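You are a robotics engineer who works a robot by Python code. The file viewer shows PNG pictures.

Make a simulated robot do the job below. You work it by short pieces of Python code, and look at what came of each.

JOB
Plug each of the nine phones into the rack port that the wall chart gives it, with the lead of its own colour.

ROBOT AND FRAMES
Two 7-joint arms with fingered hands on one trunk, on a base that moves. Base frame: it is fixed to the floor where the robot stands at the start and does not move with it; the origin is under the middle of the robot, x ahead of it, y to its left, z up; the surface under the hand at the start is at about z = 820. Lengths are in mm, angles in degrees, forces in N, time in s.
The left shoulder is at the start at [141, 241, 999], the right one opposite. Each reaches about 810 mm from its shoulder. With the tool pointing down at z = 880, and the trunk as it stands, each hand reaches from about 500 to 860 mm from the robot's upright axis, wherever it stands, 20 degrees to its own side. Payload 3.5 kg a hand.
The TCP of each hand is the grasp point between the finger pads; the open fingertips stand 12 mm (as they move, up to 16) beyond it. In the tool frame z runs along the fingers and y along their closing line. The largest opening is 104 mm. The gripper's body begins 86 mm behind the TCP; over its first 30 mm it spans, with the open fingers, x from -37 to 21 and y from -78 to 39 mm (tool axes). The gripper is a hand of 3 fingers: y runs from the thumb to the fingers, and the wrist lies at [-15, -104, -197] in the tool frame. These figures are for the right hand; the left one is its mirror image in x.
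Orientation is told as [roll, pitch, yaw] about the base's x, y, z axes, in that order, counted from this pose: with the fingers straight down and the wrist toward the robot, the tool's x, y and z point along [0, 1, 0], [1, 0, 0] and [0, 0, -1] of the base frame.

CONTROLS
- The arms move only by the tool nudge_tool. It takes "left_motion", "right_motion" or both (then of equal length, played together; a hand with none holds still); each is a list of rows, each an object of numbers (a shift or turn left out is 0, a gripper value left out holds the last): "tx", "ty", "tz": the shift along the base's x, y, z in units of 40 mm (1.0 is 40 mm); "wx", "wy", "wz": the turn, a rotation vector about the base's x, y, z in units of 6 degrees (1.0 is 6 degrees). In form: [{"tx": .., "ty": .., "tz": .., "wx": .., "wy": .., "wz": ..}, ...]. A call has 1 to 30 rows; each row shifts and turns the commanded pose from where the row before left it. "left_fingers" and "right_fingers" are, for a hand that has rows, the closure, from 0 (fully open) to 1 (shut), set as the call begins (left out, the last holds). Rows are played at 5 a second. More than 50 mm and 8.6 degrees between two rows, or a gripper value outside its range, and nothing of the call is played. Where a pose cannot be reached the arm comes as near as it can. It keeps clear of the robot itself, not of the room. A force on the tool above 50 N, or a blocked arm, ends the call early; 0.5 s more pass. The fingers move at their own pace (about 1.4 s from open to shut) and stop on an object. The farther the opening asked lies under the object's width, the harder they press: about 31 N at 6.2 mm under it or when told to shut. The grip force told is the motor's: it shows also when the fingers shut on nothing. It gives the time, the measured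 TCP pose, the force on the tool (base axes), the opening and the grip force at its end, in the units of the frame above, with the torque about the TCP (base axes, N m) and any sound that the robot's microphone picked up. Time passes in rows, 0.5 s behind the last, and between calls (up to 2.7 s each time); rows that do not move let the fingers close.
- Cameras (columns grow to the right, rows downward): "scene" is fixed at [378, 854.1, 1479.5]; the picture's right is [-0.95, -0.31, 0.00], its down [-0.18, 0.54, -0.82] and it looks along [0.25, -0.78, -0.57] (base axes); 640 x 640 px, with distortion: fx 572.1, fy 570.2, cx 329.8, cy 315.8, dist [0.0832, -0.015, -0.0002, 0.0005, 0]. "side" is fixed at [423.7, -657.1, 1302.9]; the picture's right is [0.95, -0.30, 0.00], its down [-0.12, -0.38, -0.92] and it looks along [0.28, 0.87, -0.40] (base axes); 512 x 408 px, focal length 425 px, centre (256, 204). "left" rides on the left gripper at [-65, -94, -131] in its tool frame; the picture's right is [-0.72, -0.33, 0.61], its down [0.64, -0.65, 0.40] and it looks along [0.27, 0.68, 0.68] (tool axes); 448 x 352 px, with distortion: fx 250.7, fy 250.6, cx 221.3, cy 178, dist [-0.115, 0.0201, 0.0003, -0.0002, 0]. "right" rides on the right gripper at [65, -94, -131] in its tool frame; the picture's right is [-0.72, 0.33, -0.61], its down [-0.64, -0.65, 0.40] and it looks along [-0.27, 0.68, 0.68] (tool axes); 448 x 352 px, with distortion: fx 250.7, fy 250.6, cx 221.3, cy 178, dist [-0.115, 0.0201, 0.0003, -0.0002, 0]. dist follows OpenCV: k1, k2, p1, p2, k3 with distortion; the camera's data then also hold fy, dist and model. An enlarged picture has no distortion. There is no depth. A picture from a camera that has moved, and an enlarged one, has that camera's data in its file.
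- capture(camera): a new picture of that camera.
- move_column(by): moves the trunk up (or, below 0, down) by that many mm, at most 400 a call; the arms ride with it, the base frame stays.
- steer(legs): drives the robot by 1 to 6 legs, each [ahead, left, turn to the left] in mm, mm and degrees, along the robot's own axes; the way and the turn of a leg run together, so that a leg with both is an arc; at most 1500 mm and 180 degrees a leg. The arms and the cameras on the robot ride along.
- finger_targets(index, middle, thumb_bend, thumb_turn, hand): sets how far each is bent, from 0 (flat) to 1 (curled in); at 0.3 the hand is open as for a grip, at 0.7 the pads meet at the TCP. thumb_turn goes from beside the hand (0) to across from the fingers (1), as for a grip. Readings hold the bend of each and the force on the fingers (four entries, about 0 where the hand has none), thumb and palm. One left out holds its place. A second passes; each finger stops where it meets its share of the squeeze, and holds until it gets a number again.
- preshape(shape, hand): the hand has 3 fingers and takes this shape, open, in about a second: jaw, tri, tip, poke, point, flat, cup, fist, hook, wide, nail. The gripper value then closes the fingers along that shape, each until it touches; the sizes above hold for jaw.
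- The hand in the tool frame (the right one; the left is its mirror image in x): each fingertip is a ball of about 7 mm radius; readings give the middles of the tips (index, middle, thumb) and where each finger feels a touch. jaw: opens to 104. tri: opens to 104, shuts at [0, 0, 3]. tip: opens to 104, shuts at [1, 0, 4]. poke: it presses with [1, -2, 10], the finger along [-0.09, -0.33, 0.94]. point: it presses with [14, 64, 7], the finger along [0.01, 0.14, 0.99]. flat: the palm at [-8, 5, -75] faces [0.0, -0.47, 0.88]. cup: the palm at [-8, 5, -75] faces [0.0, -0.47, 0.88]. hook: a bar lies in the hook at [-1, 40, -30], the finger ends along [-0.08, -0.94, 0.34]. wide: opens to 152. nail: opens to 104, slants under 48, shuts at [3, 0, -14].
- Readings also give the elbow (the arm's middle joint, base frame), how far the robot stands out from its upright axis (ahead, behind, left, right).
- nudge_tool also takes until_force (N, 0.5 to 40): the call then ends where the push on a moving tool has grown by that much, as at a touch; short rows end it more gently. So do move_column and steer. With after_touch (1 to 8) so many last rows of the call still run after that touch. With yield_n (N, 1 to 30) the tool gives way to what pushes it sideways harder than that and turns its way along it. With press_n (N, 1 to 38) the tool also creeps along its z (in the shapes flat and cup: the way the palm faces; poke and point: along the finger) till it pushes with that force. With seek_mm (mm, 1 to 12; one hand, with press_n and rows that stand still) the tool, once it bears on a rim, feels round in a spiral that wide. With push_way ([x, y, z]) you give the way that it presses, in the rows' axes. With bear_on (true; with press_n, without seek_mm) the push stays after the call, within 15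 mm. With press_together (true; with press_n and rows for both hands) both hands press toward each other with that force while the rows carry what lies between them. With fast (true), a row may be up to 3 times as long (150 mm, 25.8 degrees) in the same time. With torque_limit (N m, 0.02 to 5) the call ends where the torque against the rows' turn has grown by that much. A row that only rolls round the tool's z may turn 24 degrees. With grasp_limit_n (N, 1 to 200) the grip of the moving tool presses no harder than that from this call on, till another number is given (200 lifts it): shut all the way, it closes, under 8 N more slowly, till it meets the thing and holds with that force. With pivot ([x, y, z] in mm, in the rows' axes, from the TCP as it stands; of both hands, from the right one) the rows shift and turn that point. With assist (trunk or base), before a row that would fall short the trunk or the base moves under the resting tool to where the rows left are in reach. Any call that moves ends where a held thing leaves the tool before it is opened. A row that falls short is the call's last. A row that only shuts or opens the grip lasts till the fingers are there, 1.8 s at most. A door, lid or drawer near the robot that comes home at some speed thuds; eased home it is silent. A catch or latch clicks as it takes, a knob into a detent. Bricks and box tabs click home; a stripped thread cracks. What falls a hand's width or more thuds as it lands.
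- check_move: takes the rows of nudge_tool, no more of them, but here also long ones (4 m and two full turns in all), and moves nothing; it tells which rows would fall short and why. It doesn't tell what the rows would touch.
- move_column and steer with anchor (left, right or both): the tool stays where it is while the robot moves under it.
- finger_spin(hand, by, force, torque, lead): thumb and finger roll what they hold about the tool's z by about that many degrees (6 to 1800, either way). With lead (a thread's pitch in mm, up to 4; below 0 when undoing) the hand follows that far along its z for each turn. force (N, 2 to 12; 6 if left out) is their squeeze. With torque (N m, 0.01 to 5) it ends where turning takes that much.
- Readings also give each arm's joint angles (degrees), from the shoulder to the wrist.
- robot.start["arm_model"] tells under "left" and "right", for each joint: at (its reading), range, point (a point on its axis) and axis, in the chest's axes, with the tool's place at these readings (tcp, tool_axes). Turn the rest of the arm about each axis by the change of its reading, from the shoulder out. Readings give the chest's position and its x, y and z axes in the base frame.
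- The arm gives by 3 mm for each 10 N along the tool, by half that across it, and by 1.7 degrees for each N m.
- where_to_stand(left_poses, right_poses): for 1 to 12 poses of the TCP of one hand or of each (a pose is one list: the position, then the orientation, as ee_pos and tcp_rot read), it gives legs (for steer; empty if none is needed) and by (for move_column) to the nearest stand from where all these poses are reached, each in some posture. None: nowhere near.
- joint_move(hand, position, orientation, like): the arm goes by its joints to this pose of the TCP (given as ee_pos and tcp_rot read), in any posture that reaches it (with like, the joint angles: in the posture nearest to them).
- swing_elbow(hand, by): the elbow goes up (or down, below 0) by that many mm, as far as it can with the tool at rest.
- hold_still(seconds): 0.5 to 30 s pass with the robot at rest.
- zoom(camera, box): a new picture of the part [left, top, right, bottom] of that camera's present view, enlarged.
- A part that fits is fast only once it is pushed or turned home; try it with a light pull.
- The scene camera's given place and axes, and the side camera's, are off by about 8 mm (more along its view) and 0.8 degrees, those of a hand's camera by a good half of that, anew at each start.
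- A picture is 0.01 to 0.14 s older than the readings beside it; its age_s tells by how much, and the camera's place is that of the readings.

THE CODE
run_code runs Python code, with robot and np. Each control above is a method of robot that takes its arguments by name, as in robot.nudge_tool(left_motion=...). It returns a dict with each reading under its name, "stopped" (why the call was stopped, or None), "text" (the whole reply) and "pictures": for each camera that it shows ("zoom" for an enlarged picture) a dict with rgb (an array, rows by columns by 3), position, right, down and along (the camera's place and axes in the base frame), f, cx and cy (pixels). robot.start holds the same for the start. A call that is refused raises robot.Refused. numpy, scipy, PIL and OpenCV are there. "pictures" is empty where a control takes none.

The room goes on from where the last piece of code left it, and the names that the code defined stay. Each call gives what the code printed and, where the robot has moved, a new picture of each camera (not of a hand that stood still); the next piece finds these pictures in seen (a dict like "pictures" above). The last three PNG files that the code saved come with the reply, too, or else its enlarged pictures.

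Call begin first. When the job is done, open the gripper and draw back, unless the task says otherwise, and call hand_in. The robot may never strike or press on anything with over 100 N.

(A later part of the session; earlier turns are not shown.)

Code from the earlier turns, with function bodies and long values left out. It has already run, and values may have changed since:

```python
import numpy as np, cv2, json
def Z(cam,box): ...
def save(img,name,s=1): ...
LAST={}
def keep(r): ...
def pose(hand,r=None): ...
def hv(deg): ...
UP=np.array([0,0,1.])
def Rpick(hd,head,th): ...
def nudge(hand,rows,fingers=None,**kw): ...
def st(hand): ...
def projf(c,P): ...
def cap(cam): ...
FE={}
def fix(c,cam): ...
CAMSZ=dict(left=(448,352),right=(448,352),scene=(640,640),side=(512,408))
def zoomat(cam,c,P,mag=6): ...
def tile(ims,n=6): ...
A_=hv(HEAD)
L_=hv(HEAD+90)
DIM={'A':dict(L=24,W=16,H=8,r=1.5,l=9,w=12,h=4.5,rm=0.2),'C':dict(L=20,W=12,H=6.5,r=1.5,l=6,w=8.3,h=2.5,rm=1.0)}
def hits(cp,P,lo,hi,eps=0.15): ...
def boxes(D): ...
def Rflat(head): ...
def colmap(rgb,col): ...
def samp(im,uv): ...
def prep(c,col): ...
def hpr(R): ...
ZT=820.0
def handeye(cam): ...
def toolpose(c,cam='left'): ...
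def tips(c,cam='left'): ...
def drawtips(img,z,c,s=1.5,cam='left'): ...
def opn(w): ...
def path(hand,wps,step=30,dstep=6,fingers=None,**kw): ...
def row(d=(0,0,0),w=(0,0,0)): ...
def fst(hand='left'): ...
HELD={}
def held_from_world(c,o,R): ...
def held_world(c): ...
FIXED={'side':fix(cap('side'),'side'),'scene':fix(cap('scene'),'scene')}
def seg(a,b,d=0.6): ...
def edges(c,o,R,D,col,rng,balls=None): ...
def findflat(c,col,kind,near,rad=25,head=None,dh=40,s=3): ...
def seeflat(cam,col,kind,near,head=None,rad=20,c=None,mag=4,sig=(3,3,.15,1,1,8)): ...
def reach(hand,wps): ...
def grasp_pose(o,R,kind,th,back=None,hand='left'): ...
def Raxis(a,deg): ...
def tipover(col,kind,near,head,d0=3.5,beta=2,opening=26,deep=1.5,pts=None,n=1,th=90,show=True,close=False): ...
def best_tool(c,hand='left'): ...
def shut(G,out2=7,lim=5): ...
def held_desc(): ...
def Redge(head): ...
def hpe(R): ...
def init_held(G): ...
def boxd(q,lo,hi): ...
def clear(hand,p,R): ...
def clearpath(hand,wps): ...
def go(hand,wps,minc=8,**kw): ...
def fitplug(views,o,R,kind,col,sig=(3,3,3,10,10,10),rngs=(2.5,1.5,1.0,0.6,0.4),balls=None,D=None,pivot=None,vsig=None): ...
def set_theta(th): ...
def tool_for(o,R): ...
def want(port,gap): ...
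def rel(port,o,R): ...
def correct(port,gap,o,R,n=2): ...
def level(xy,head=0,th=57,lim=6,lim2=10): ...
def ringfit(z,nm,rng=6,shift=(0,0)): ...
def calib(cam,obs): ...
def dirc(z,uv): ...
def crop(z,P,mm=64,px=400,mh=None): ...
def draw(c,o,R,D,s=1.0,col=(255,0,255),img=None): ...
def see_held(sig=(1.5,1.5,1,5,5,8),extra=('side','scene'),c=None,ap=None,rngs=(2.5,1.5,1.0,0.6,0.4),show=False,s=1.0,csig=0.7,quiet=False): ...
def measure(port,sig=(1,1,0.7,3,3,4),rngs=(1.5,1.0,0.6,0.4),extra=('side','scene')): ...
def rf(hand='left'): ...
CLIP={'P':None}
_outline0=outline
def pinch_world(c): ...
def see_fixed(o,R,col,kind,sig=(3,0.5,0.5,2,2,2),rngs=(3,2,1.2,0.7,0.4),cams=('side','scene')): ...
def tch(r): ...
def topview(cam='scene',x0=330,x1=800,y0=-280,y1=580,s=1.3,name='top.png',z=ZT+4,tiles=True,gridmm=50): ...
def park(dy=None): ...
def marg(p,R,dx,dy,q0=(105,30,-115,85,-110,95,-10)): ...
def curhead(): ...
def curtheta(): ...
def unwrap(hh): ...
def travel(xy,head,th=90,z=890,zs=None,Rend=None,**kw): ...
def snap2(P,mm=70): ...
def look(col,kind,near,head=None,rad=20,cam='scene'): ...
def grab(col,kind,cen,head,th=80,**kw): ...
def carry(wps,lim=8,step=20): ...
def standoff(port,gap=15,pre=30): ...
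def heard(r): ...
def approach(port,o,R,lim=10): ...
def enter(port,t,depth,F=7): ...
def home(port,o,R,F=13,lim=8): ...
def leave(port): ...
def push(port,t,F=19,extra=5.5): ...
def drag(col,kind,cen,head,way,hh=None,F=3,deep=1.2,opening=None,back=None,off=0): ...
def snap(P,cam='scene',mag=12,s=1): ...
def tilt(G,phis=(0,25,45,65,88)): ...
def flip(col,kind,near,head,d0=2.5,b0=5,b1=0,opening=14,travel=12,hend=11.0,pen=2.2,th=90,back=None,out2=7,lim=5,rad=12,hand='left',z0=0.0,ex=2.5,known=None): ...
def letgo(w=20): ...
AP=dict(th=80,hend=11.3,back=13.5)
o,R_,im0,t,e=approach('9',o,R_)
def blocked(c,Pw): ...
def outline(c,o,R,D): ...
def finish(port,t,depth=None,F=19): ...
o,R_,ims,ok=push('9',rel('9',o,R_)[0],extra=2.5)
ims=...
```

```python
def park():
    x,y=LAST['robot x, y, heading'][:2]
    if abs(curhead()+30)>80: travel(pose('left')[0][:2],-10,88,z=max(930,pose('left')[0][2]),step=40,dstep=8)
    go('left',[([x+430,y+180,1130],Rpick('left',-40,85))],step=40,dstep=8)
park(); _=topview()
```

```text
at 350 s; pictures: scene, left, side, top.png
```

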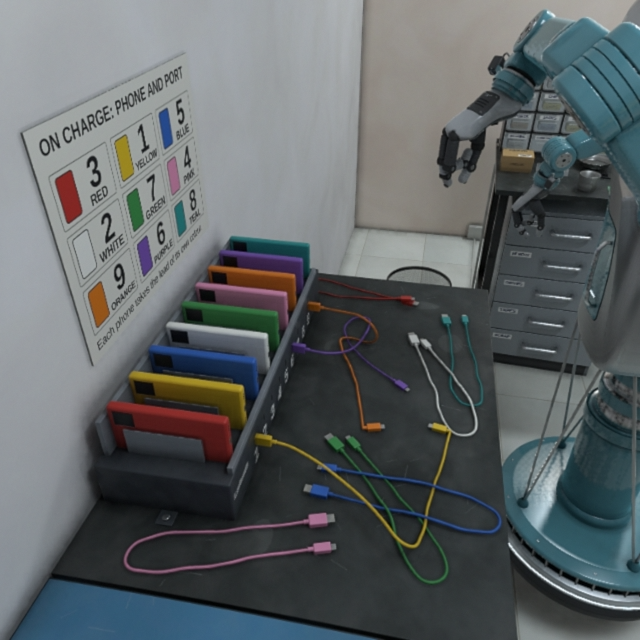

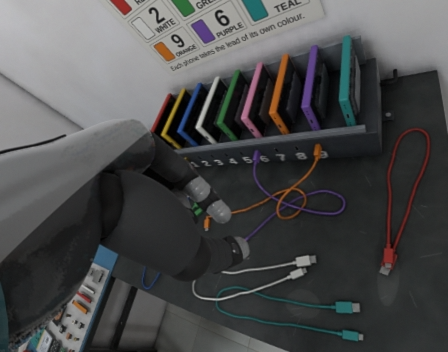

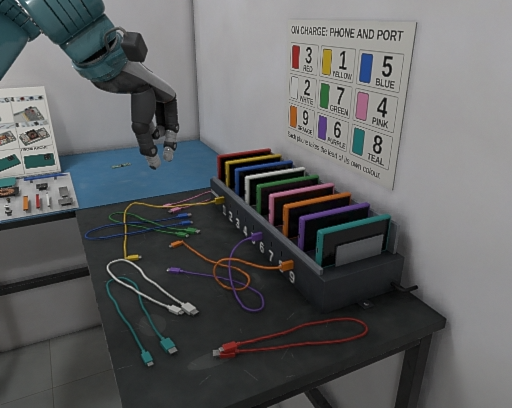

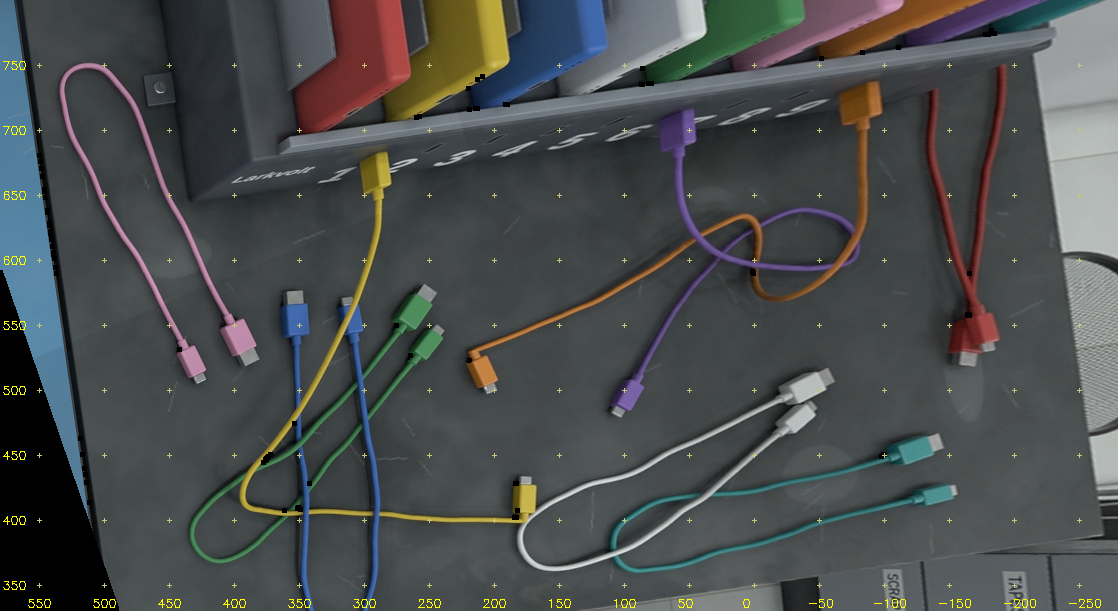

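```python
cen,hd_=look('green','A',[562,262],-43,rad=10); look('green','C',[535,250],-43,rad=10)
G=grab('green','A',cen,hd_,**AP); st('left')
save(tile(G['ims'],3),'a.png')
```

```text
scene green A centre [559.27 263.34 824.02] [-34.69   0.18  -1.17] 1.38 ['114+61/181']
  scene green C centre [534.32 252.23 823.51] [-37.95   0.12  -0.55] 1.37 ['93+21/117']
  left green A centre [559.94 263.76 824.04] [-35.06  -0.78   1.03] 0.63 ['64+51/198']
  pos [555.4, 264.6, 832.0] F [-0.2, 0.1, 1.9] w 13.4 G 0.0 ff [0.3, 0.1, 0.1, 0.1, 2.3, 0.0] tips [0.3, 14.0, 3.8] [0.5, -15.9, 3.6]
[None, None, [6.0, -16.9, 10.8]]
  pos [552.7, 258.0, 832.1] F [0.7, 0.1, -0.3] w 4.0 G 4.7 ff [4.7, 0.1, 0.0, 0.0, 4.8, 0.0] tips [-1.1, 8.5, 3.7] [0.1, -10.1, 3.0]
[[-0.6, 4.4, 3.4], None, [-0.3, -5.4, 4.0]]
 held theta 84.8 skew -5.0 roll 8.1 pinch in plug [-14.8   -1.11  -0.46] ['69+89/220', '56+61/225', '11+6/179'] | world [563.6  247.93 830.52] [-40.13   4.72   7.89] dcam [-0.69  0.66 -0.59]
left [552.7 258.  832.1] z [ 0.14 -0.1  -0.99] y [ 0.57  0.82 -0.  ] q [121.7, 83.5, -129.4, 104.9, -133.2, 58.4, -82.4] F [0.7, 0.1, -0.3] w 4.0 4.7
at 358 s; pictures: scene, left, side, a.png
```

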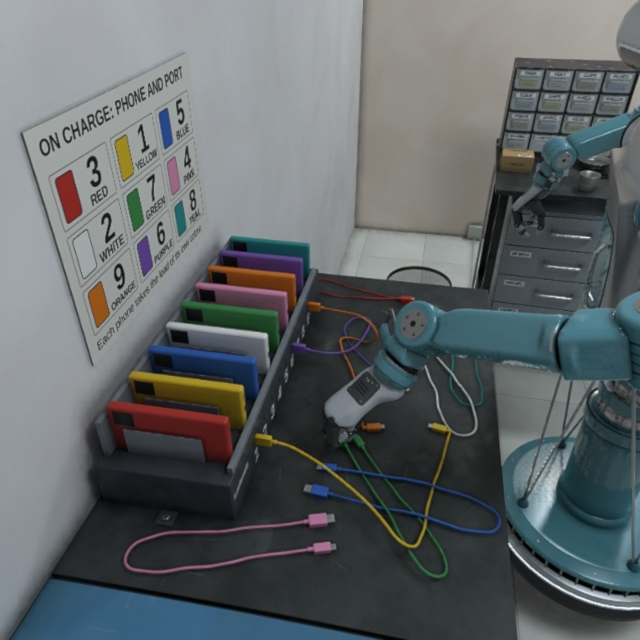

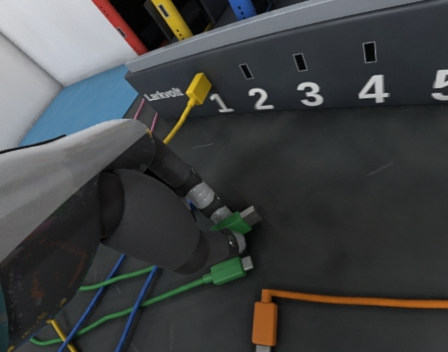

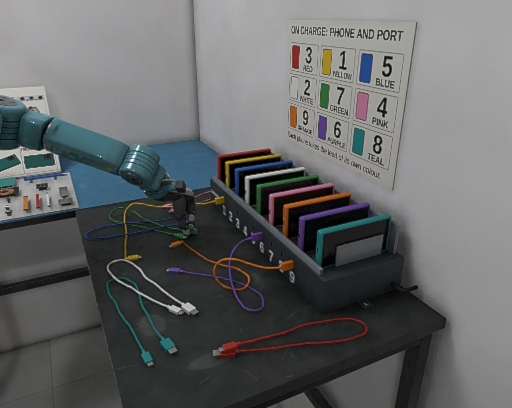

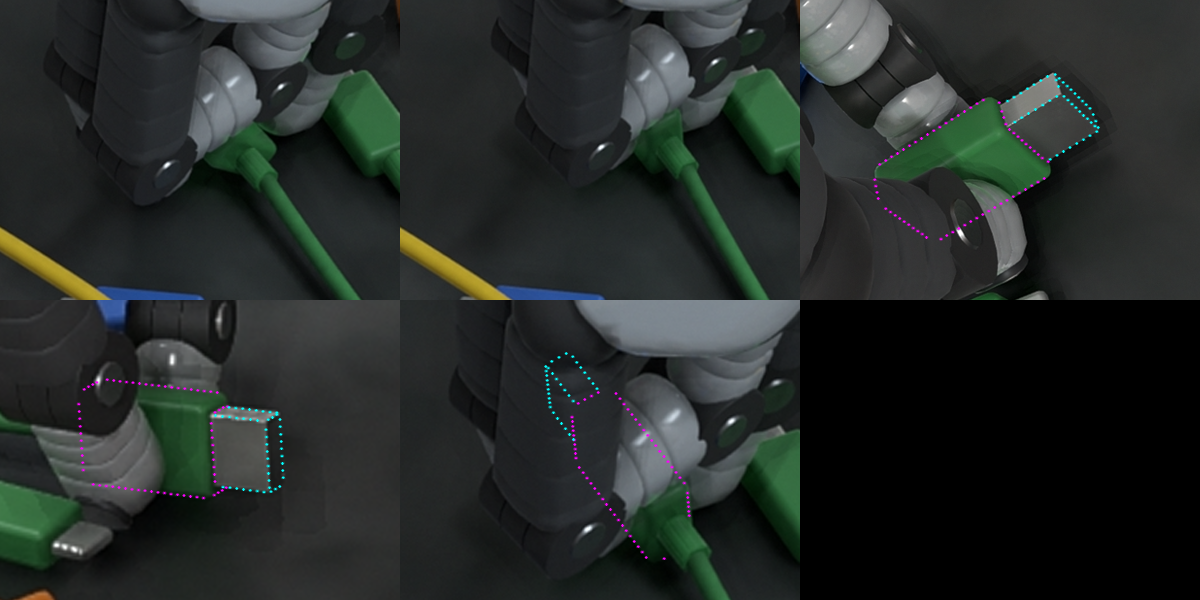

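```python
def standoff(port,gap=14,pre=8,up=35):
    CLIP['P']=None
    o,R,ims,c=see_held(sig=(1.5,1.5,1,6,8,8))
    p,Rt=tool_for(*want(port,gap)); print(' end clearance',clear('left',*tool_for(*want(port,-0.55*DIM[HELD['kind']]['l']))))
    go('left',[(p-A_*pre+UP*up,Rt),(p,Rt)],step=15,minc=4)
    o,R,im1,t,e=measure(port,sig=(1.5,1.5,1,4,5,5),rngs=(3,2,1.5,1,0.6,0.4)); return o,R,ims+im1,t,e
def approach(port,o,R,tol=0.6):
    correct(port,5,o,R); o,R,ims,t,e=measure(port,sig=(0.7,0.7,0.5,1.5,1.5,1.5))
    for k in range(3):
        correct(port,2,o,R); o,R,ims,t,e=measure(port,sig=(0.7,0.7,0.5,1.2,1.2,1.2))
        if np.abs(t[1:]).max()<tol and np.abs(e).max()<1.8: break
    return o,R,ims,t,e
nudge('left',[row(UP*8)]*2)
carry([(585,220,870,-35),(610,160,912,-25),(635,70,912,10)],lim=10); fst()
o,R_,ims,t,e=standoff('7'); st('left')
o,R_,im0,t,e=approach('7',o,R_)
save(tile(ims[3:]+im0,3),'a.png')
```

```text
pos [634.7, 71.6, 911.0] F [0.2, 0.5, 1.2] w 3.9 G 10.2 ff [10.0, 0.0, 0.0, 0.1, 9.9, 0.0] tips [-1.1, 8.3, 4.7] [0.1, -10.1, 3.0]
 held theta 86.1 skew -4.8 roll 8.0 pinch in plug [-14.89  -0.83  -0.19] ['70+74/220', '29+52/185', '37+69/183'] | world [649.73  71.86 909.97] [5.08 5.91 7.6 ] dcam [ 0.15 -0.13 -0.56]
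 end clearance (3.6, 'thMCP', 'rack')
 held theta 86.9 skew -4.2 roll 8.0 pinch in plug [-15.24  -1.2    0.49] ['1+0/10', '31+25/181', '48+69/184'] | world [673.82  63.97 867.2 ] [ 8.39  0.97 -0.16] dcam [ 0.2   0.37 -0.02]
  >> tip vs port (in,left,up) [-13.51  -0.82  -0.26] turn (roll,pitch down,yaw) [ 0.16 -0.97  0.22]
left [658.8  61.9 869.7] z [ 0.05  0.16 -0.99] y [-0.22  0.97  0.14] q [107.1, 22.6, -116.1, 62.9, -105.8, 104.0, -38.0] F [-0.4, -0.3, 1.2] w 3.9 9.7
 held theta 86.9 skew -4.6 roll 7.7 pinch in plug [-15.02  -1.15  -0.23] ['40+16/92', '33+6/181', '44+64/183'] | world [681.67  65.77 867.92] [ 7.73 -0.05 -0.3 ] dcam [ 0.59 -0.99 -0.23]
  >> tip vs port (in,left,up) [-5.48 -0.26  0.28] turn (roll,pitch down,yaw) [ 0.3   0.05 -0.44]
 held theta 87.2 skew -4.1 roll 7.7 pinch in plug [-14.85  -1.09  -0.2 ] ['31+0/49', '34+8/181', '47+55/183'] | world [684.81  67.28 867.71] [ 8.77  0.22 -0.23] dcam [-0.14  0.39  0.22]
  >> tip vs port (in,left,up) [-2.16  0.96  0.12] turn (roll,pitch down,yaw) [ 0.23 -0.22  0.6 ]
 held theta 87.2 skew -4.0 roll 8.1 pinch in plug [-14.87  -0.93  -0.02] ['47+0/104', '34+8/182', '43+63/183'] | world [684.95  66.65 867.84] [8.2  0.02 0.64] dcam [-0.14 -0.59 -1.2 ]
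  >> tip vs port (in,left,up) [-2.11  0.22  0.21] turn (roll,pitch down,yaw) [-0.64 -0.02  0.03]
at 367 s; pictures: scene, left, side, a.png
```

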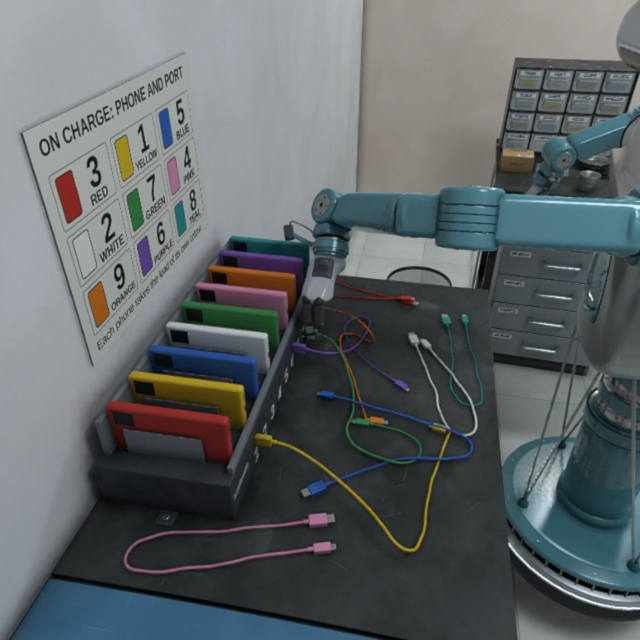

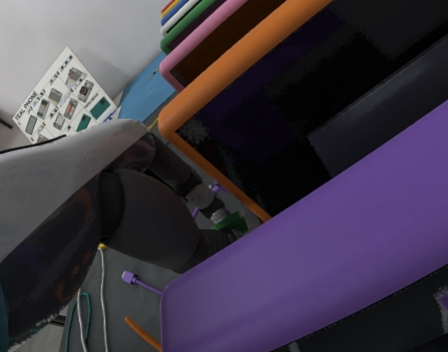

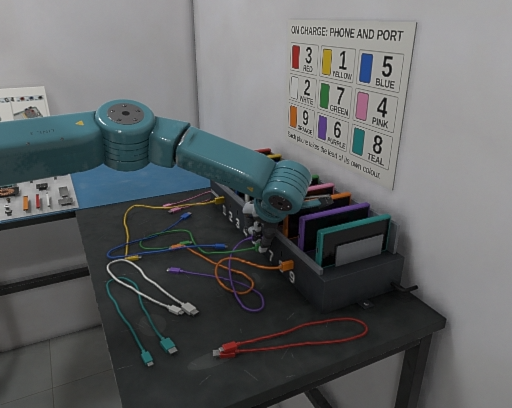

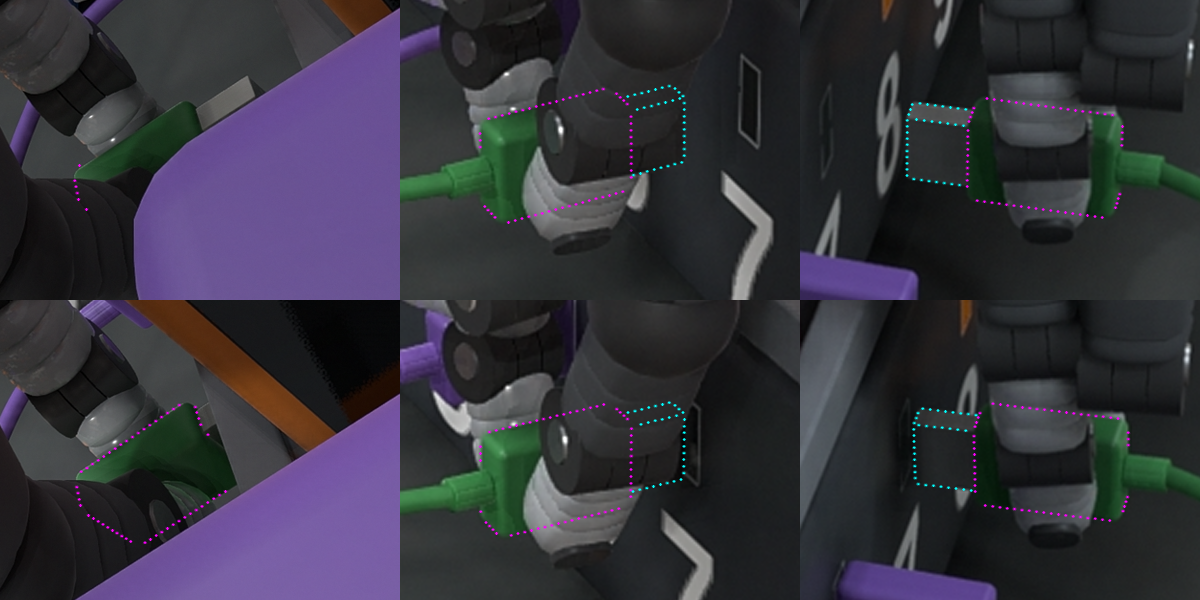

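```python
finish('7',t,depth=7.5); park(); _=topview()
```

```text
enter: F [-6.25  0.8  -0.7 ]  []
 held theta 88.0 skew -5.0 roll 9.0 pinch in plug [-13.02  -1.17   0.18] ['24+0/49', '37+0/137', '32+21/138'] | world [691.25  67.21 867.49] [7.42 0.46 1.41] dcam [-0.04 -0.66 -0.71]
  >> tip vs port (in,left,up) [ 4.21 -0.25 -0.06] turn (roll,pitch down,yaw) [-1.41 -0.45 -0.75]
 fixed ['17+14/136', '69+18/138'] released [ 4.21 -0.11  0.02] [-0.08 -3.41 -0.71]
 home: f0 1.8 F [-15.33   0.89   3.1 ]  ['heard: snap']
 fixed ['56+0/114', '53+0/101'] pushed [10.37 -0.42  0.32] [ 1.31 -3.27 -5.15]
 fixed ['82+0/114', '86+0/114'] left alone [ 9.84 -0.24  0.23] [ 1.25 -2.1  -3.69]
at 383 s; pictures: scene, left, side, a.png, top.png
```

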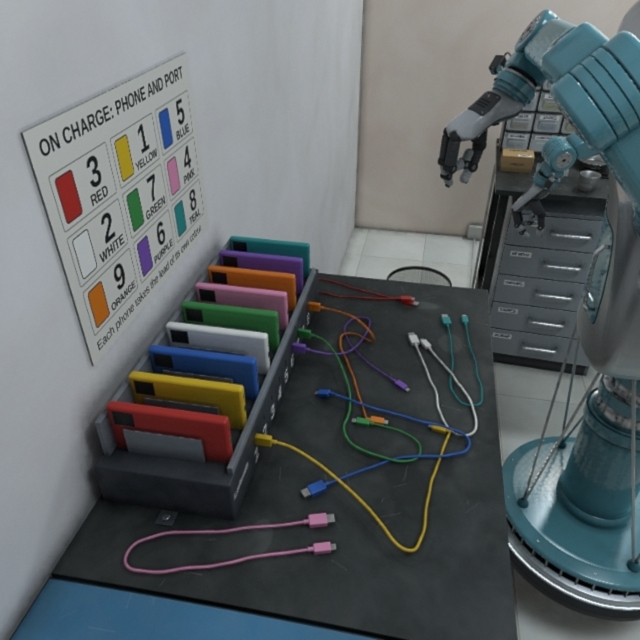

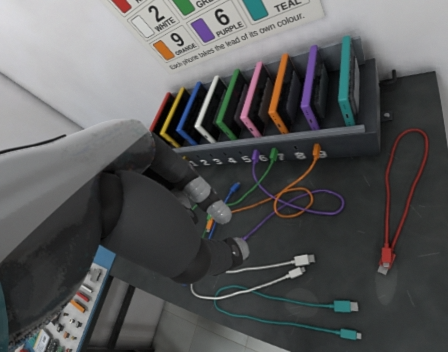

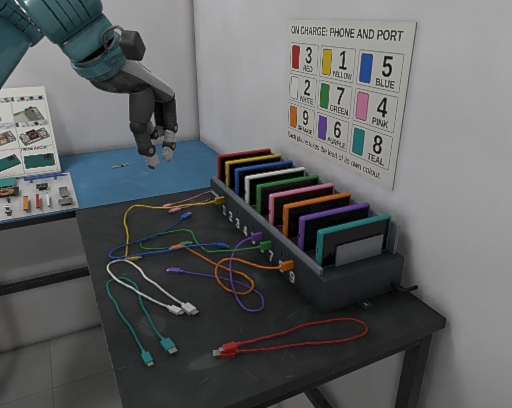

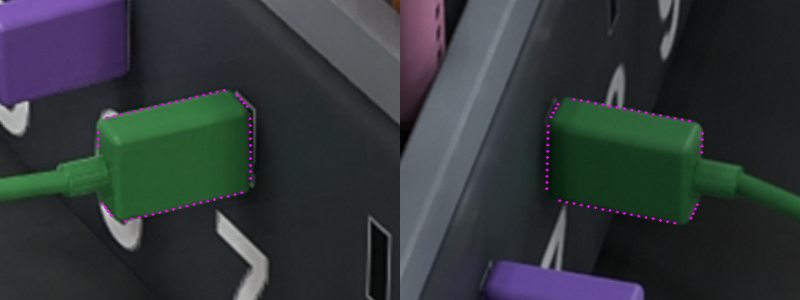

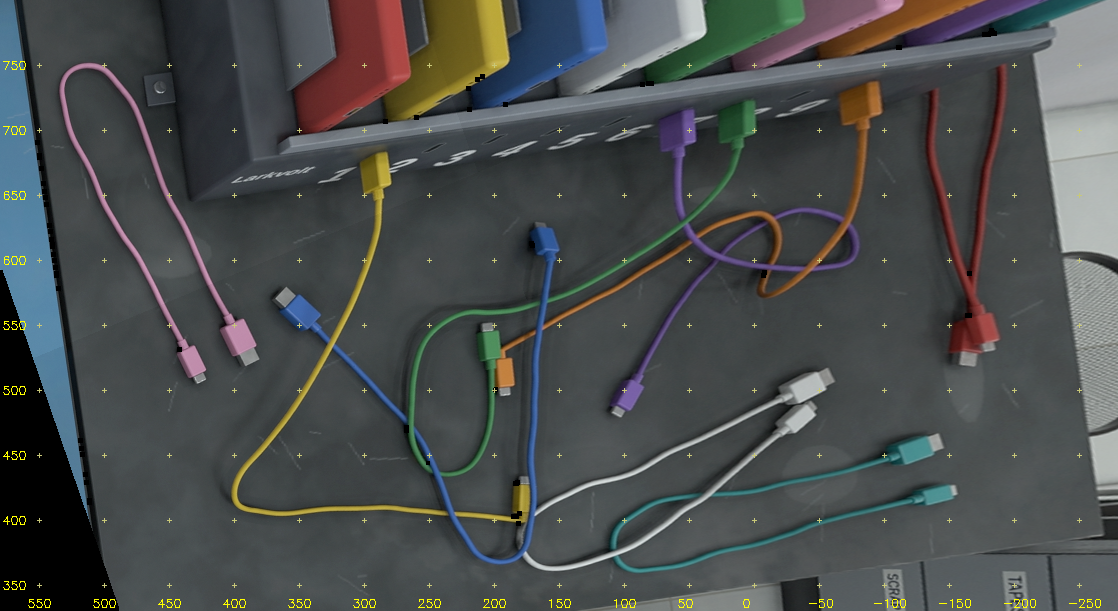

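```python
def carve(col,x,y,z=(820,900),d=1.5):
    X,Y,Zz=np.meshgrid(np.arange(*x,d),np.arange(*y,d),np.arange(*z,d),indexing='ij'); P=np.stack([X,Y,Zz],-1).reshape(-1,3); ok=np.ones(len(P),bool)
    for cam in('side','scene'):
        c=FIXED[cam]; W,H=CAMSZ[cam]; uv=projf(c,np.array([[a,b,e] for a in x for b in y for e in z])); l,t=np.maximum(uv.min(0),0); r_,b=np.minimum(uv.max(0),[W,H])
        zz=fix(Z(cam,[l,t,r_,b]),cam); m=colmap(zz['rgb'],col); q=np.round(projf(zz,P[ok])).astype(int)
        ins=(q[:,0]>=0)&(q[:,0]<W)&(q[:,1]>=0)&(q[:,1]<H); v=np.zeros(len(q),bool); v[ins]=m[q[ins,1],q[ins,0]]>0.5; ok[np.where(ok)[0][~v]]=False
    return P[ok]
def trace(col,x,y,z=(820,900),step=20):
    P=carve(col,x,y,z)
    for x0 in np.arange(x[0]+step/2,x[1],step):
        Q=P[np.abs(P[:,0]-x0)<1.6]; out=[]
        while len(Q):
            m=np.linalg.norm(Q-Q[0],axis=1)<14; out.append('(%d,%d h%d)'%(x0,Q[m,1].mean(),Q[m,2].mean()-ZT)); Q=Q[~m]
        print(' '.join(out),end=' | ')
    print()
trace('yellow',(440,640),(290,420)); trace('green',(500,680),(50,280)); trace('blue',(460,640),(130,200))
cen,hd_=look('blue','A',[560,350],42,rad=10)
save(tile(snap2(np.array([612,165,830]),90),2),'a.png')
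```

```text
(450,398 h28) | (470,381 h30) | (490,368 h30) | (510,357 h32) | (530,348 h35) | (550,341 h40) | (570,335 h42) | (590,328 h43) | (610,324 h45) | (630,325 h47) | 
(510,226 h28) (510,265 h8) | (530,205 h5) (530,227 h28) (530,262 h10) | (550,245 h14) | (570,156 h9) | (590,121 h19) | (610,97 h31) | (630,80 h39) | (650,69 h45) | (670,66 h46) | 
(470,175 h9) (470,199 h34) | (490,174 h9) | (510,174 h10) | (530,175 h11) | (550,173 h12) | (570,170 h13) | (590,167 h12) | (610,162 h8) (610,170 h8) |  | 
  scene blue A centre [559.23 349.41 824.02] [46.73 -0.63 -1.44] 1.38 ['116+87/221']
at 383 s; pictures: a.png
```

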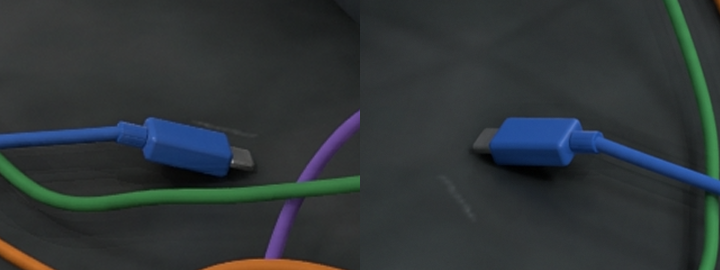

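```python
import inspect
names=[k for k,v in globals().items() if callable(v) and getattr(v,'__module__',None) in (None,'__main__',globals().get('__name__')) and not k.startswith('_')]
print(names)
topview();
```

```text
['camR', 'Kd', 'ray', 'onz', 'onplane', 'proj', 'tri', 'Z', 'save', 'h', 'keep', 'rpy2R', 'R2rpy', 'pose', 'grid', 'chest', 'rod', 'fk', 'ik', 'iks', 'unit', 'hv', 'frame', 'Rpick', 'Rins', 'rows_between', 'nudge', 'perr', 'move', 'check', 'st', 'projf', 'rectify', 'cap', 'fix', 'pk', 'findport', 'zoomat', 'tile', 'survey', 'row', 'basepose', 'bundle', 'adopt', 'structure', 'bundle2', 'locate', 'ap', 'g', 'rbox_sil', 'hits', 'boxes', 'outline', 'draw', 'Rflat', 'colmap', 'samp', 'prep', 'edges', 'fitplug', 'hpr', 'handeye', 'toolpose', 'tips', 'drawtips', 'opn', 'path', 'fst', 'held_from_world', 'held_world', 'held_desc', 'see_held', 'seg', 'findflat', 'seeflat', 'reach', 'grasp_pose', 'tch', 'snap', 'Raxis', 'tipover', 'best_tool', 'flip', 'shut', 'Redge', 'hpe', 'init_held', 'boxd', 'clear', 'clearpath', 'go', 'set_theta', 'tool_for', 'want', 'rel', 'measure', 'correct', 'level', 'ringfit', 'calib', 'dirc', 'crop', 'rf', 'pinch_world', 'see_fixed', 'topview', 'park', 'marg', 'curhead', 'curtheta', 'unwrap', 'travel', 'snap2', 'look', 'grab', 'carry', 'standoff', 'heard', 'approach', 'enter', 'home', 'leave', 'push', 'drag', 'tilt', 'letgo', 'blocked', 'finish', 'carve', 'trace']
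at 383 s; pictures: top.png
```

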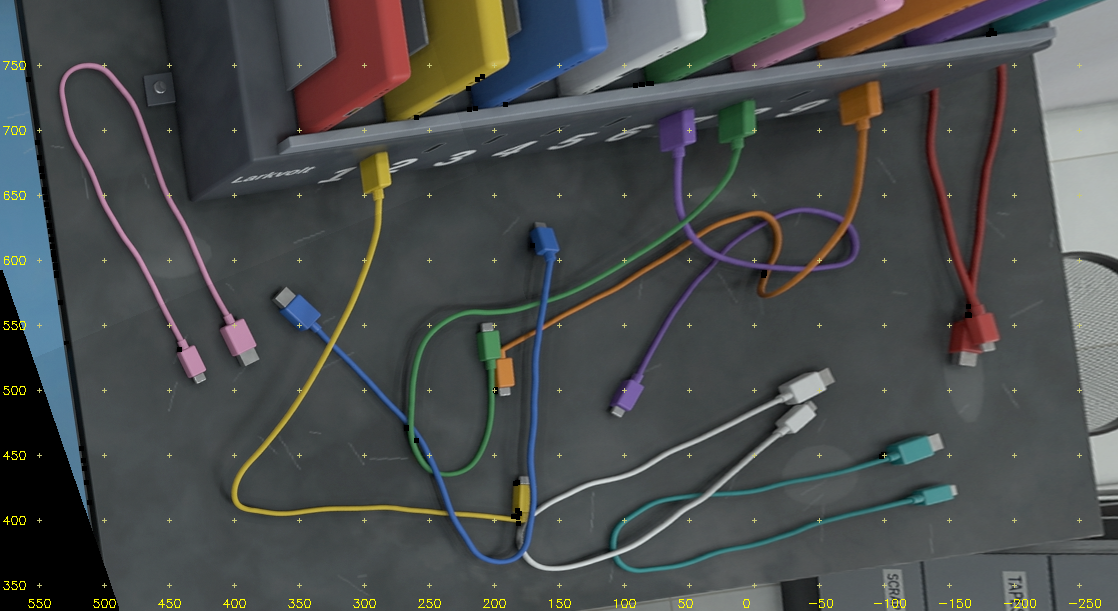

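```python
ims=[]
for P,mm in (([455,250,825],110),([400,190,825],110),([540,190,825],110),([617,162,825],60)):
    ims+=[crop(fix(zoomat(e,FIXED[e],np.array(P,float),5),e),np.array(P,float),mm,px=440)['rgb'] for e in('scene','side')]
save(tile(ims,4),'a.png')
trace('green',(430,660),(40,290)); trace('blue',(360,620),(120,360))
```

```text
(440,219 h2) (440,249 h1) | (460,204 h2) (460,225 h24) (460,263 h4) | (480,200 h1) (480,224 h27) (480,265 h6) | (500,200 h3) (500,226 h28) (500,265 h7) | (520,227 h28) (520,264 h9) | (540,203 h4) (540,211 h4) (540,222 h28) (540,257 h12) | (560,190 h10) (560,204 h7) (560,217 h5) (560,226 h8) | (580,135 h12) | (600,108 h25) | (620,87 h35) | (640,74 h42) | 
(370,193 h9) (370,204 h5) (370,210 h7) (370,198 h15) | (390,178 h8) (390,193 h24) (390,226 h6) | (410,175 h9) (410,194 h29) (410,237 h6) | (430,175 h9) (430,197 h30) (430,243 h6) | (450,177 h9) (450,200 h31) (450,251 h4) (450,323 h79) | (470,175 h9) (470,201 h35) (470,260 h3) (470,336 h77) | (490,174 h10) (490,207 h41) (490,280 h2) (490,352 h75) (490,358 h79) | (510,174 h10) (510,213 h48) (510,297 h1) | (530,175 h11) (530,221 h59) (530,318 h2) | (550,173 h13) (550,224 h65) (550,342 h4) (550,350 h4) | (570,170 h13) (570,350 h4) | (590,167 h13) | (610,162 h8) (610,171 h9) |
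at 383 s; pictures: a.png
```

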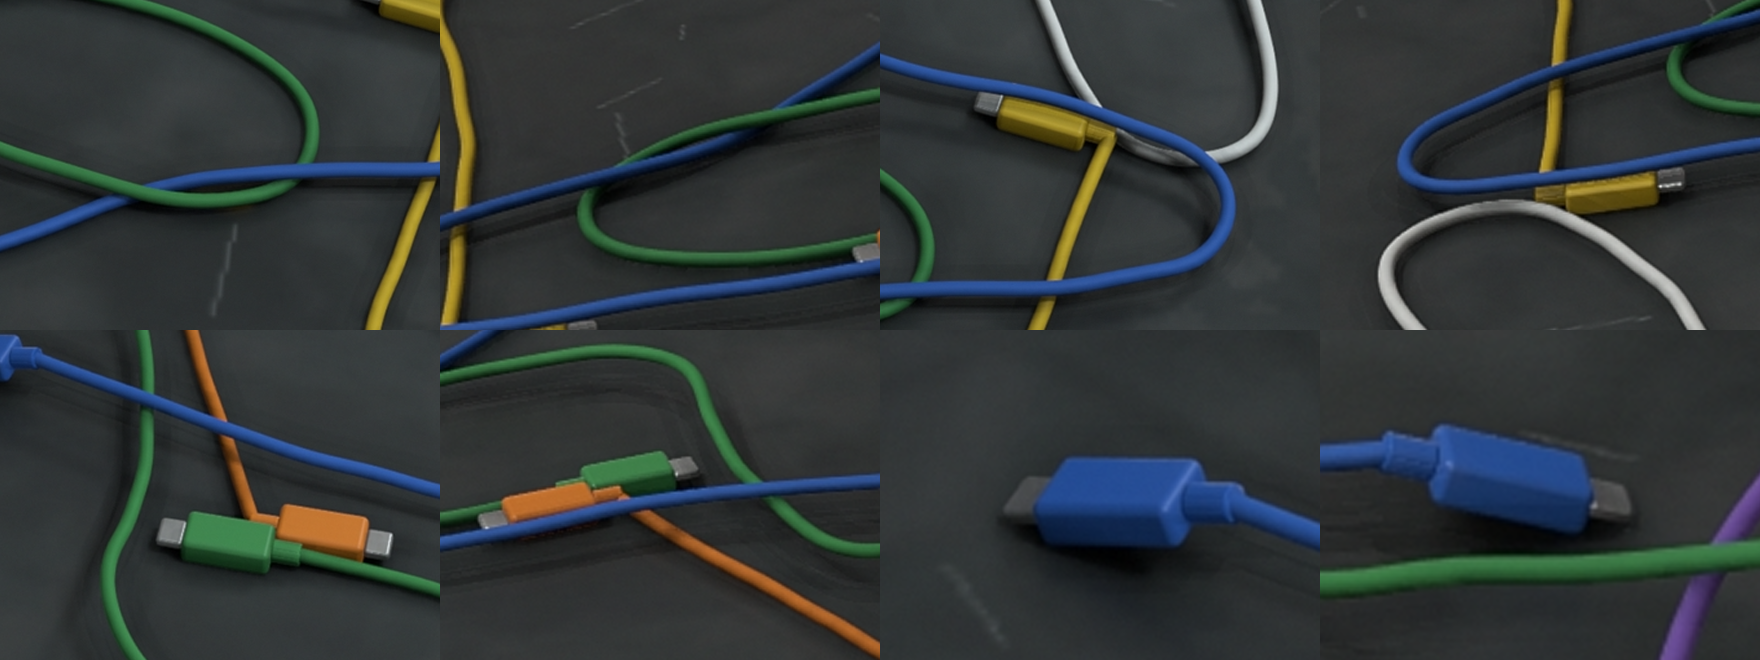

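```python
def score(info): return sum(int(s_.split('+')[0])+int(s_.split('+')[1].split('/')[0]) for s_ in info)
def Rhpr(h_,p_,r_): a=hv(h_); return Raxis(np.cross(UP,a),-p_)@Raxis(a,r_)@Rflat(h_)
def anypose(col,kind,m,head,pitch=0,rolls=(-60,-30,0,30,60,90),cams=('side','scene'),hand=False,sig=(2.5,2.5,2,15,8,8)):
    D=DIM[kind]; m=np.array(m,float); vs=[fix(zoomat(e,FIXED[e],m,6),e) for e in cams]; vsig=[0.15]*len(vs); balls=None
    if hand:
        c=fix(cap('left'),'left'); vs=[fix(zoomat('left',c,m,4.5),'left')]+vs; vsig=[0.7]+vsig; T=tips(c); balls=[(T[0],7.5),(T[2],9)]
    best=None
    for rl in rolls:
        R=Rhpr(head,pitch,rl); o=m+R[:,0]*D['L']/2
        o,R,info=fitplug(vs,o,R,kind,col,sig=sig,rngs=(4,3,2,1,0.5),vsig=vsig,balls=balls)
        if best is None or score(info)>best[0]: best=(score(info),o,R,fitplug.T.copy(),info)
    n,o,R,TT,info=best; print('  pose',col,kind,'mid',o-R[:,0]*D['L']/2,hpr(R),info,'dcam',TT[0]); anypose.T=TT
    return o,R,[draw(crop(v,m),o-t_,R,D) for v,t_ in zip(vs,TT)]
o,R_,ims=anypose('blue','C',(613,165,828),10,pitch=-10)
save(tile(ims,2),'a.png')
```

```text
pose blue C mid [613.13 164.27 827.01] [ -5.94 -20.35  -0.24] ['82+25/116', '86+22/114'] dcam [-0.01  0.01 -0.  ]
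at 383 s; pictures: a.png
```

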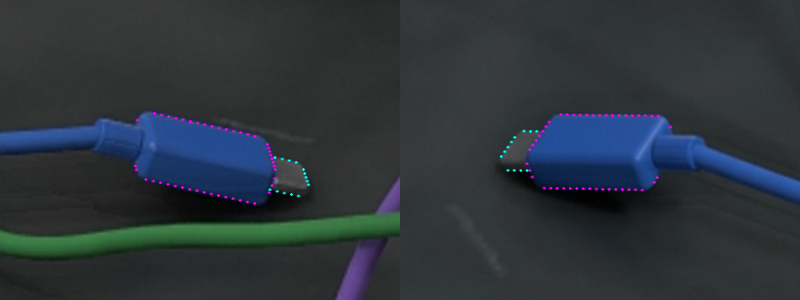

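```python
def pinch_at(col,kind,o,R,back,th=85,opening=None,lim=5,dz=0.0):
    """straight pinch of a plug that is raised or on edge; closing line level and across the axis"""
    D=DIM[kind]; hd=unwrap(hpr(R)[0]); m=o-R[:,0]*back; opening=opening or D['W']+9
    travel(m[:2],hd,th,z=max(m[2]+24,852),fingers=opn(opening),step=40,dstep=8); nudge('left',[{}]*2)
    o2,R2,ims=anypose(col,kind,o-R[:,0]*D['L']/2,hpr(R)[0],hpr(R)[1],rolls=(hpr(R)[2],),hand=True,sig=(1.5,1.5,1,8,5,5))
    c=fix(cap('left'),'left'); pb,Rc,pc=best_tool(c); m=o2-R2[:,0]*back
    d=m-(pb+Rc@np.array([0,-0.5,3.7])); d[2]=max(m[2]+dz,ZT+8.2)-(pb+Rc@np.array([0,0,3.7]))[2]
    nudge('left',[row((d[0],d[1],0)),row((0,0,d[2]*0.4)),row((0,0,d[2]*0.35)),row((0,0,d[2]*0.25)),{}]); fst()
    nudge('left',[{}]*2,fingers=1,grasp_limit_n=lim); fst(); print(LAST.get('left_touch'))
    return ims+snap2(m)
print(reach('left',[([450,335,850],Rpick('left',60,85))]),reach('left',[([559,349,830],Rpick('left',47,80))]))
ims=pinch_at('blue','C',o,R_,12,th=85)
save(tile(ims,3),'a.png')
```

```text
True True
  pose blue C mid [613.19 164.23 826.9 ] [ -5.94 -19.93  -0.92] ['58+29/133', '46+25/116', '56+9/114'] dcam [-0.46 -0.32 -0.09]
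  pos [611.7, 164.6, 831.5] F [0.6, 0.1, -0.7] w 22.3 G 0.1 ff [0.0, 0.1, 0.0, 0.0, 0.0, 0.1] tips [-1.2, 18.5, 3.3] [0.5, -17.3, 2.8]
  pos [611.7, 164.4, 831.8] F [0.4, 0.3, -0.1] w 7.0 G 4.8 ff [5.1, 0.1, 0.1, 0.0, 5.0, 0.1] tips [-0.8, 11.2, 3.6] [0.3, -10.8, 2.7]
[[-1.2, 6.0, 4.2], None, [-0.6, -6.3, 2.7]]
at 390 s; pictures: scene, left, side, a.png
```

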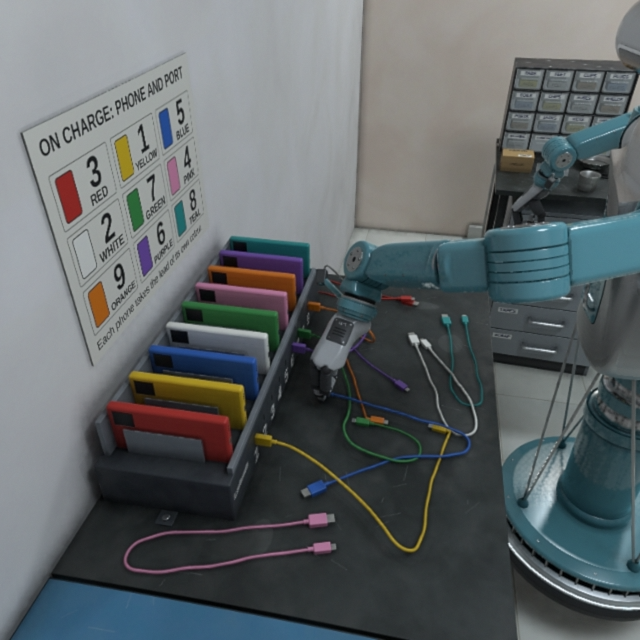

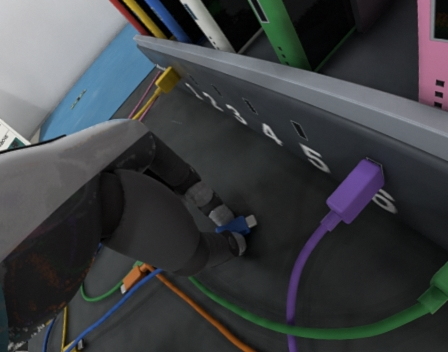

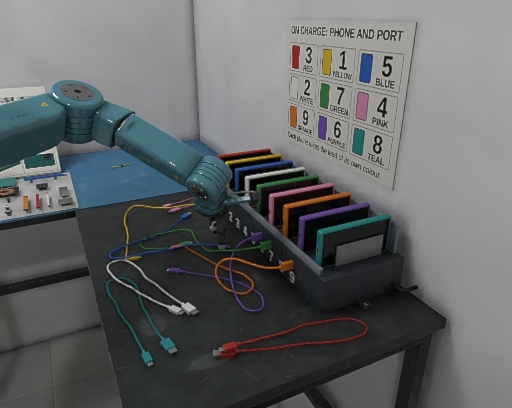

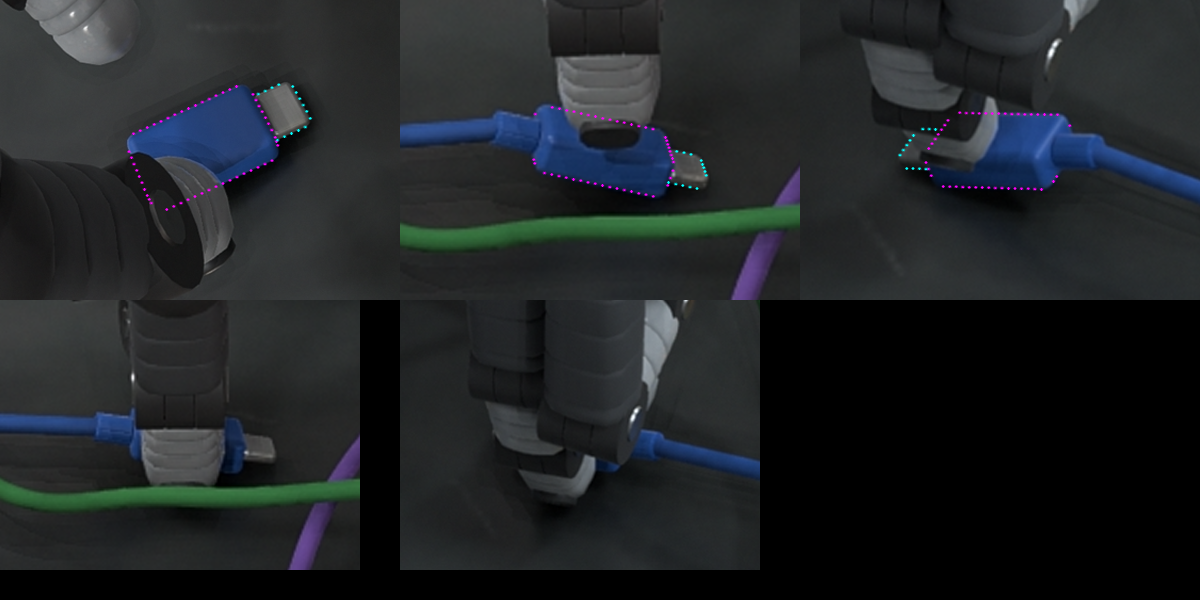

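```python
def setdown(xy,head,th=85,z=862,via=(),lim=5,w=22):
    p,Rt=pose('left')
    wps=[([p[0],p[1],z],Rt)]+[([x,y,z],Rpick('left',hh,th)) for x,y,hh in via]+[([xy[0],xy[1],z],Rpick('left',head,th)),([xy[0],xy[1],838],Rpick('left',head,th))]
    go('left',wps,step=25,dstep=8,fingers=1,grasp_limit_n=lim); fst()
    keep(robot.nudge_tool(left_motion=[row((0,0,-2))]*4,until_force=3)); fst()
    ims=snap2(np.array([xy[0],xy[1],826.])); nudge('left',[{}]*2,fingers=opn(w)); nudge('left',[row(UP*9)]*3)
    return ims+snap2(np.array([xy[0],xy[1],826.]))
ims=setdown((452,330),70,via=[(560,260,30)])
park(); im=topview(name=None); save(im,'top.png'); save(tile(ims,4),'a.png')
```

```text
pos [450.0, 330.7, 838.6] F [-1.0, 0.0, -0.8] w 7.1 G 4.8 ff [5.1, 0.0, 0.0, 0.1, 5.1, 0.0] tips [-0.8, 11.2, 3.6] [0.3, -10.8, 2.7]
  pos [450.6, 330.7, 831.9] F [-0.4, -0.2, -0.7] w 7.1 G 5.4 ff [5.8, 0.0, 0.0, 0.0, 5.1, 0.1] tips [-0.8, 11.2, 3.6] [0.3, -10.8, 2.7]
at 404 s; pictures: scene, left, side, top.png, a.png
```

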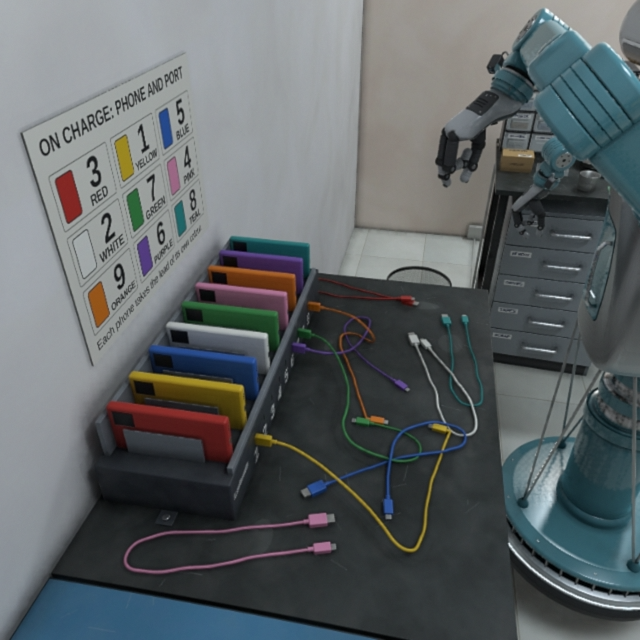

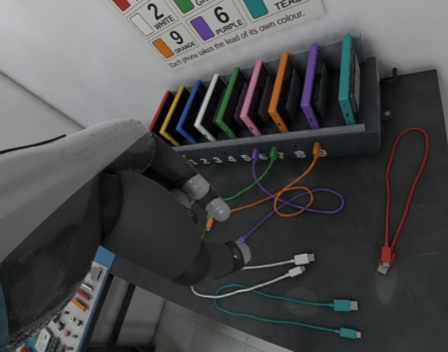

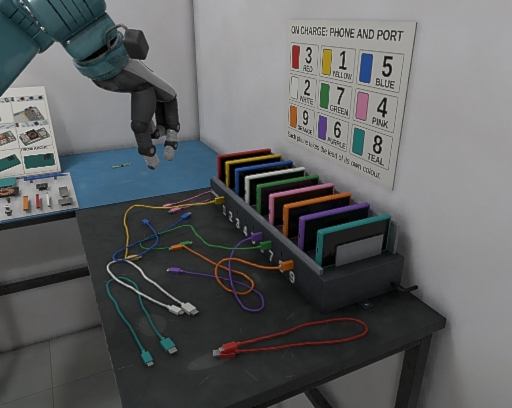

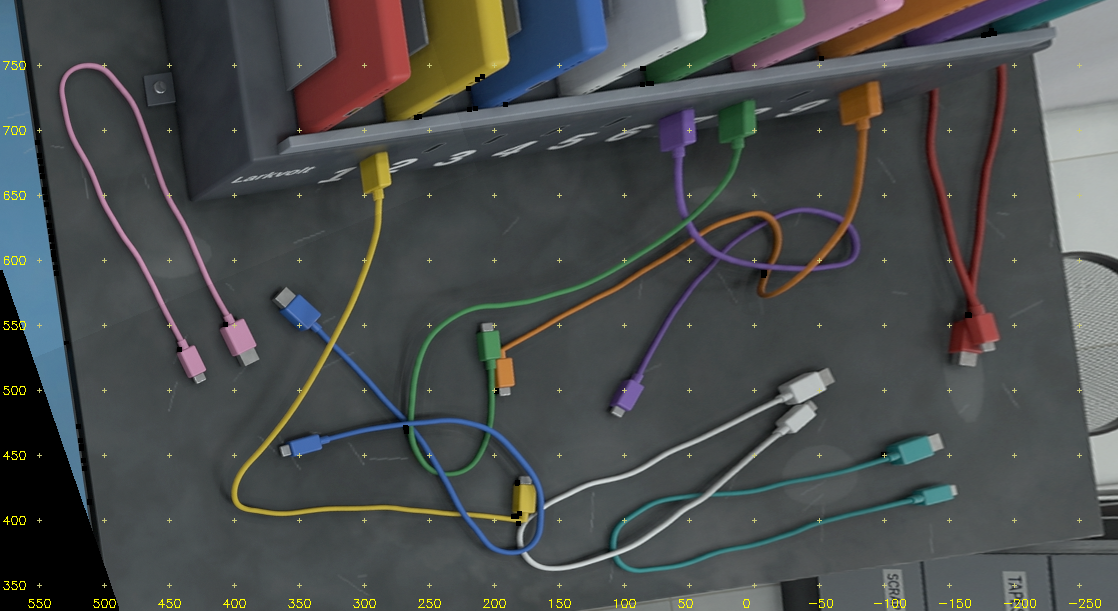

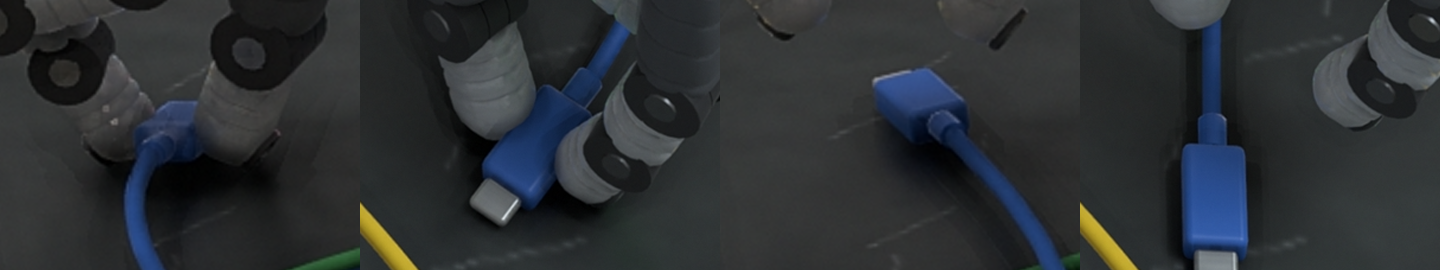

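```python
def grab2(col,kind,cen,head,entry,th=80,**kw):
    """as grab, but comes down at entry and goes in low, pushing cords overhead aside"""
    travel(entry,head,th,z=848,fingers=opn(14),step=40,dstep=8)
    go('left',[([cen[0],cen[1],848.5],Rpick('left',head,th))],step=15)
    G=flip(col,kind,cen,head,th=th,**kw); init_held(G)
    o,R,ims,c=see_held(sig=(2,1.5,1.5,8,6,6)); G['ims']+=ims
    return G
cen,hd_=look('blue','A',(559,349),47,rad=10)
G=grab2('blue','A',cen,hd_,(518,303),**AP)
save(tile(G['ims'],3),'a.png')
```

```text
scene blue A centre [559.11 349.33 824.03] [47.11 -0.67 -1.58] 1.38 ['117+87/221']
  left blue A centre [558.85 348.63 824.02] [47.39 -0.78  0.85] 0.56 ['56+52/197']
  pos [560.0, 346.2, 835.4] F [0.0, -0.1, -0.5] w 11.7 G 0.1 ff [0.2, 0.0, 0.0, 0.0, 0.1, 0.0] tips [-0.2, 14.0, 3.9] [0.2, -15.6, 3.6]
None
  pos [565.0, 342.3, 834.6] F [0.0, -0.5, 0.2] w 0.0 G 4.9 ff [5.5, 0.1, 0.0, 0.0, 5.3, 0.0] tips [-1.7, 8.3, 5.2] [0.0, -9.9, 4.0]
[[-1.1, 3.9, 4.7], None, [-0.5, -5.5, 4.5]]
 held theta 81.9 skew -6.6 roll 9.2 pinch in plug [-13.74   2.21  -0.16] ['53+86/220', '47+0/177', '46+73/221'] | world [575.98 350.55 829.02] [40.73  1.96  8.93] dcam [ 0.01  1.05 -0.29]
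at 413 s; pictures: scene, left, side, a.png
```

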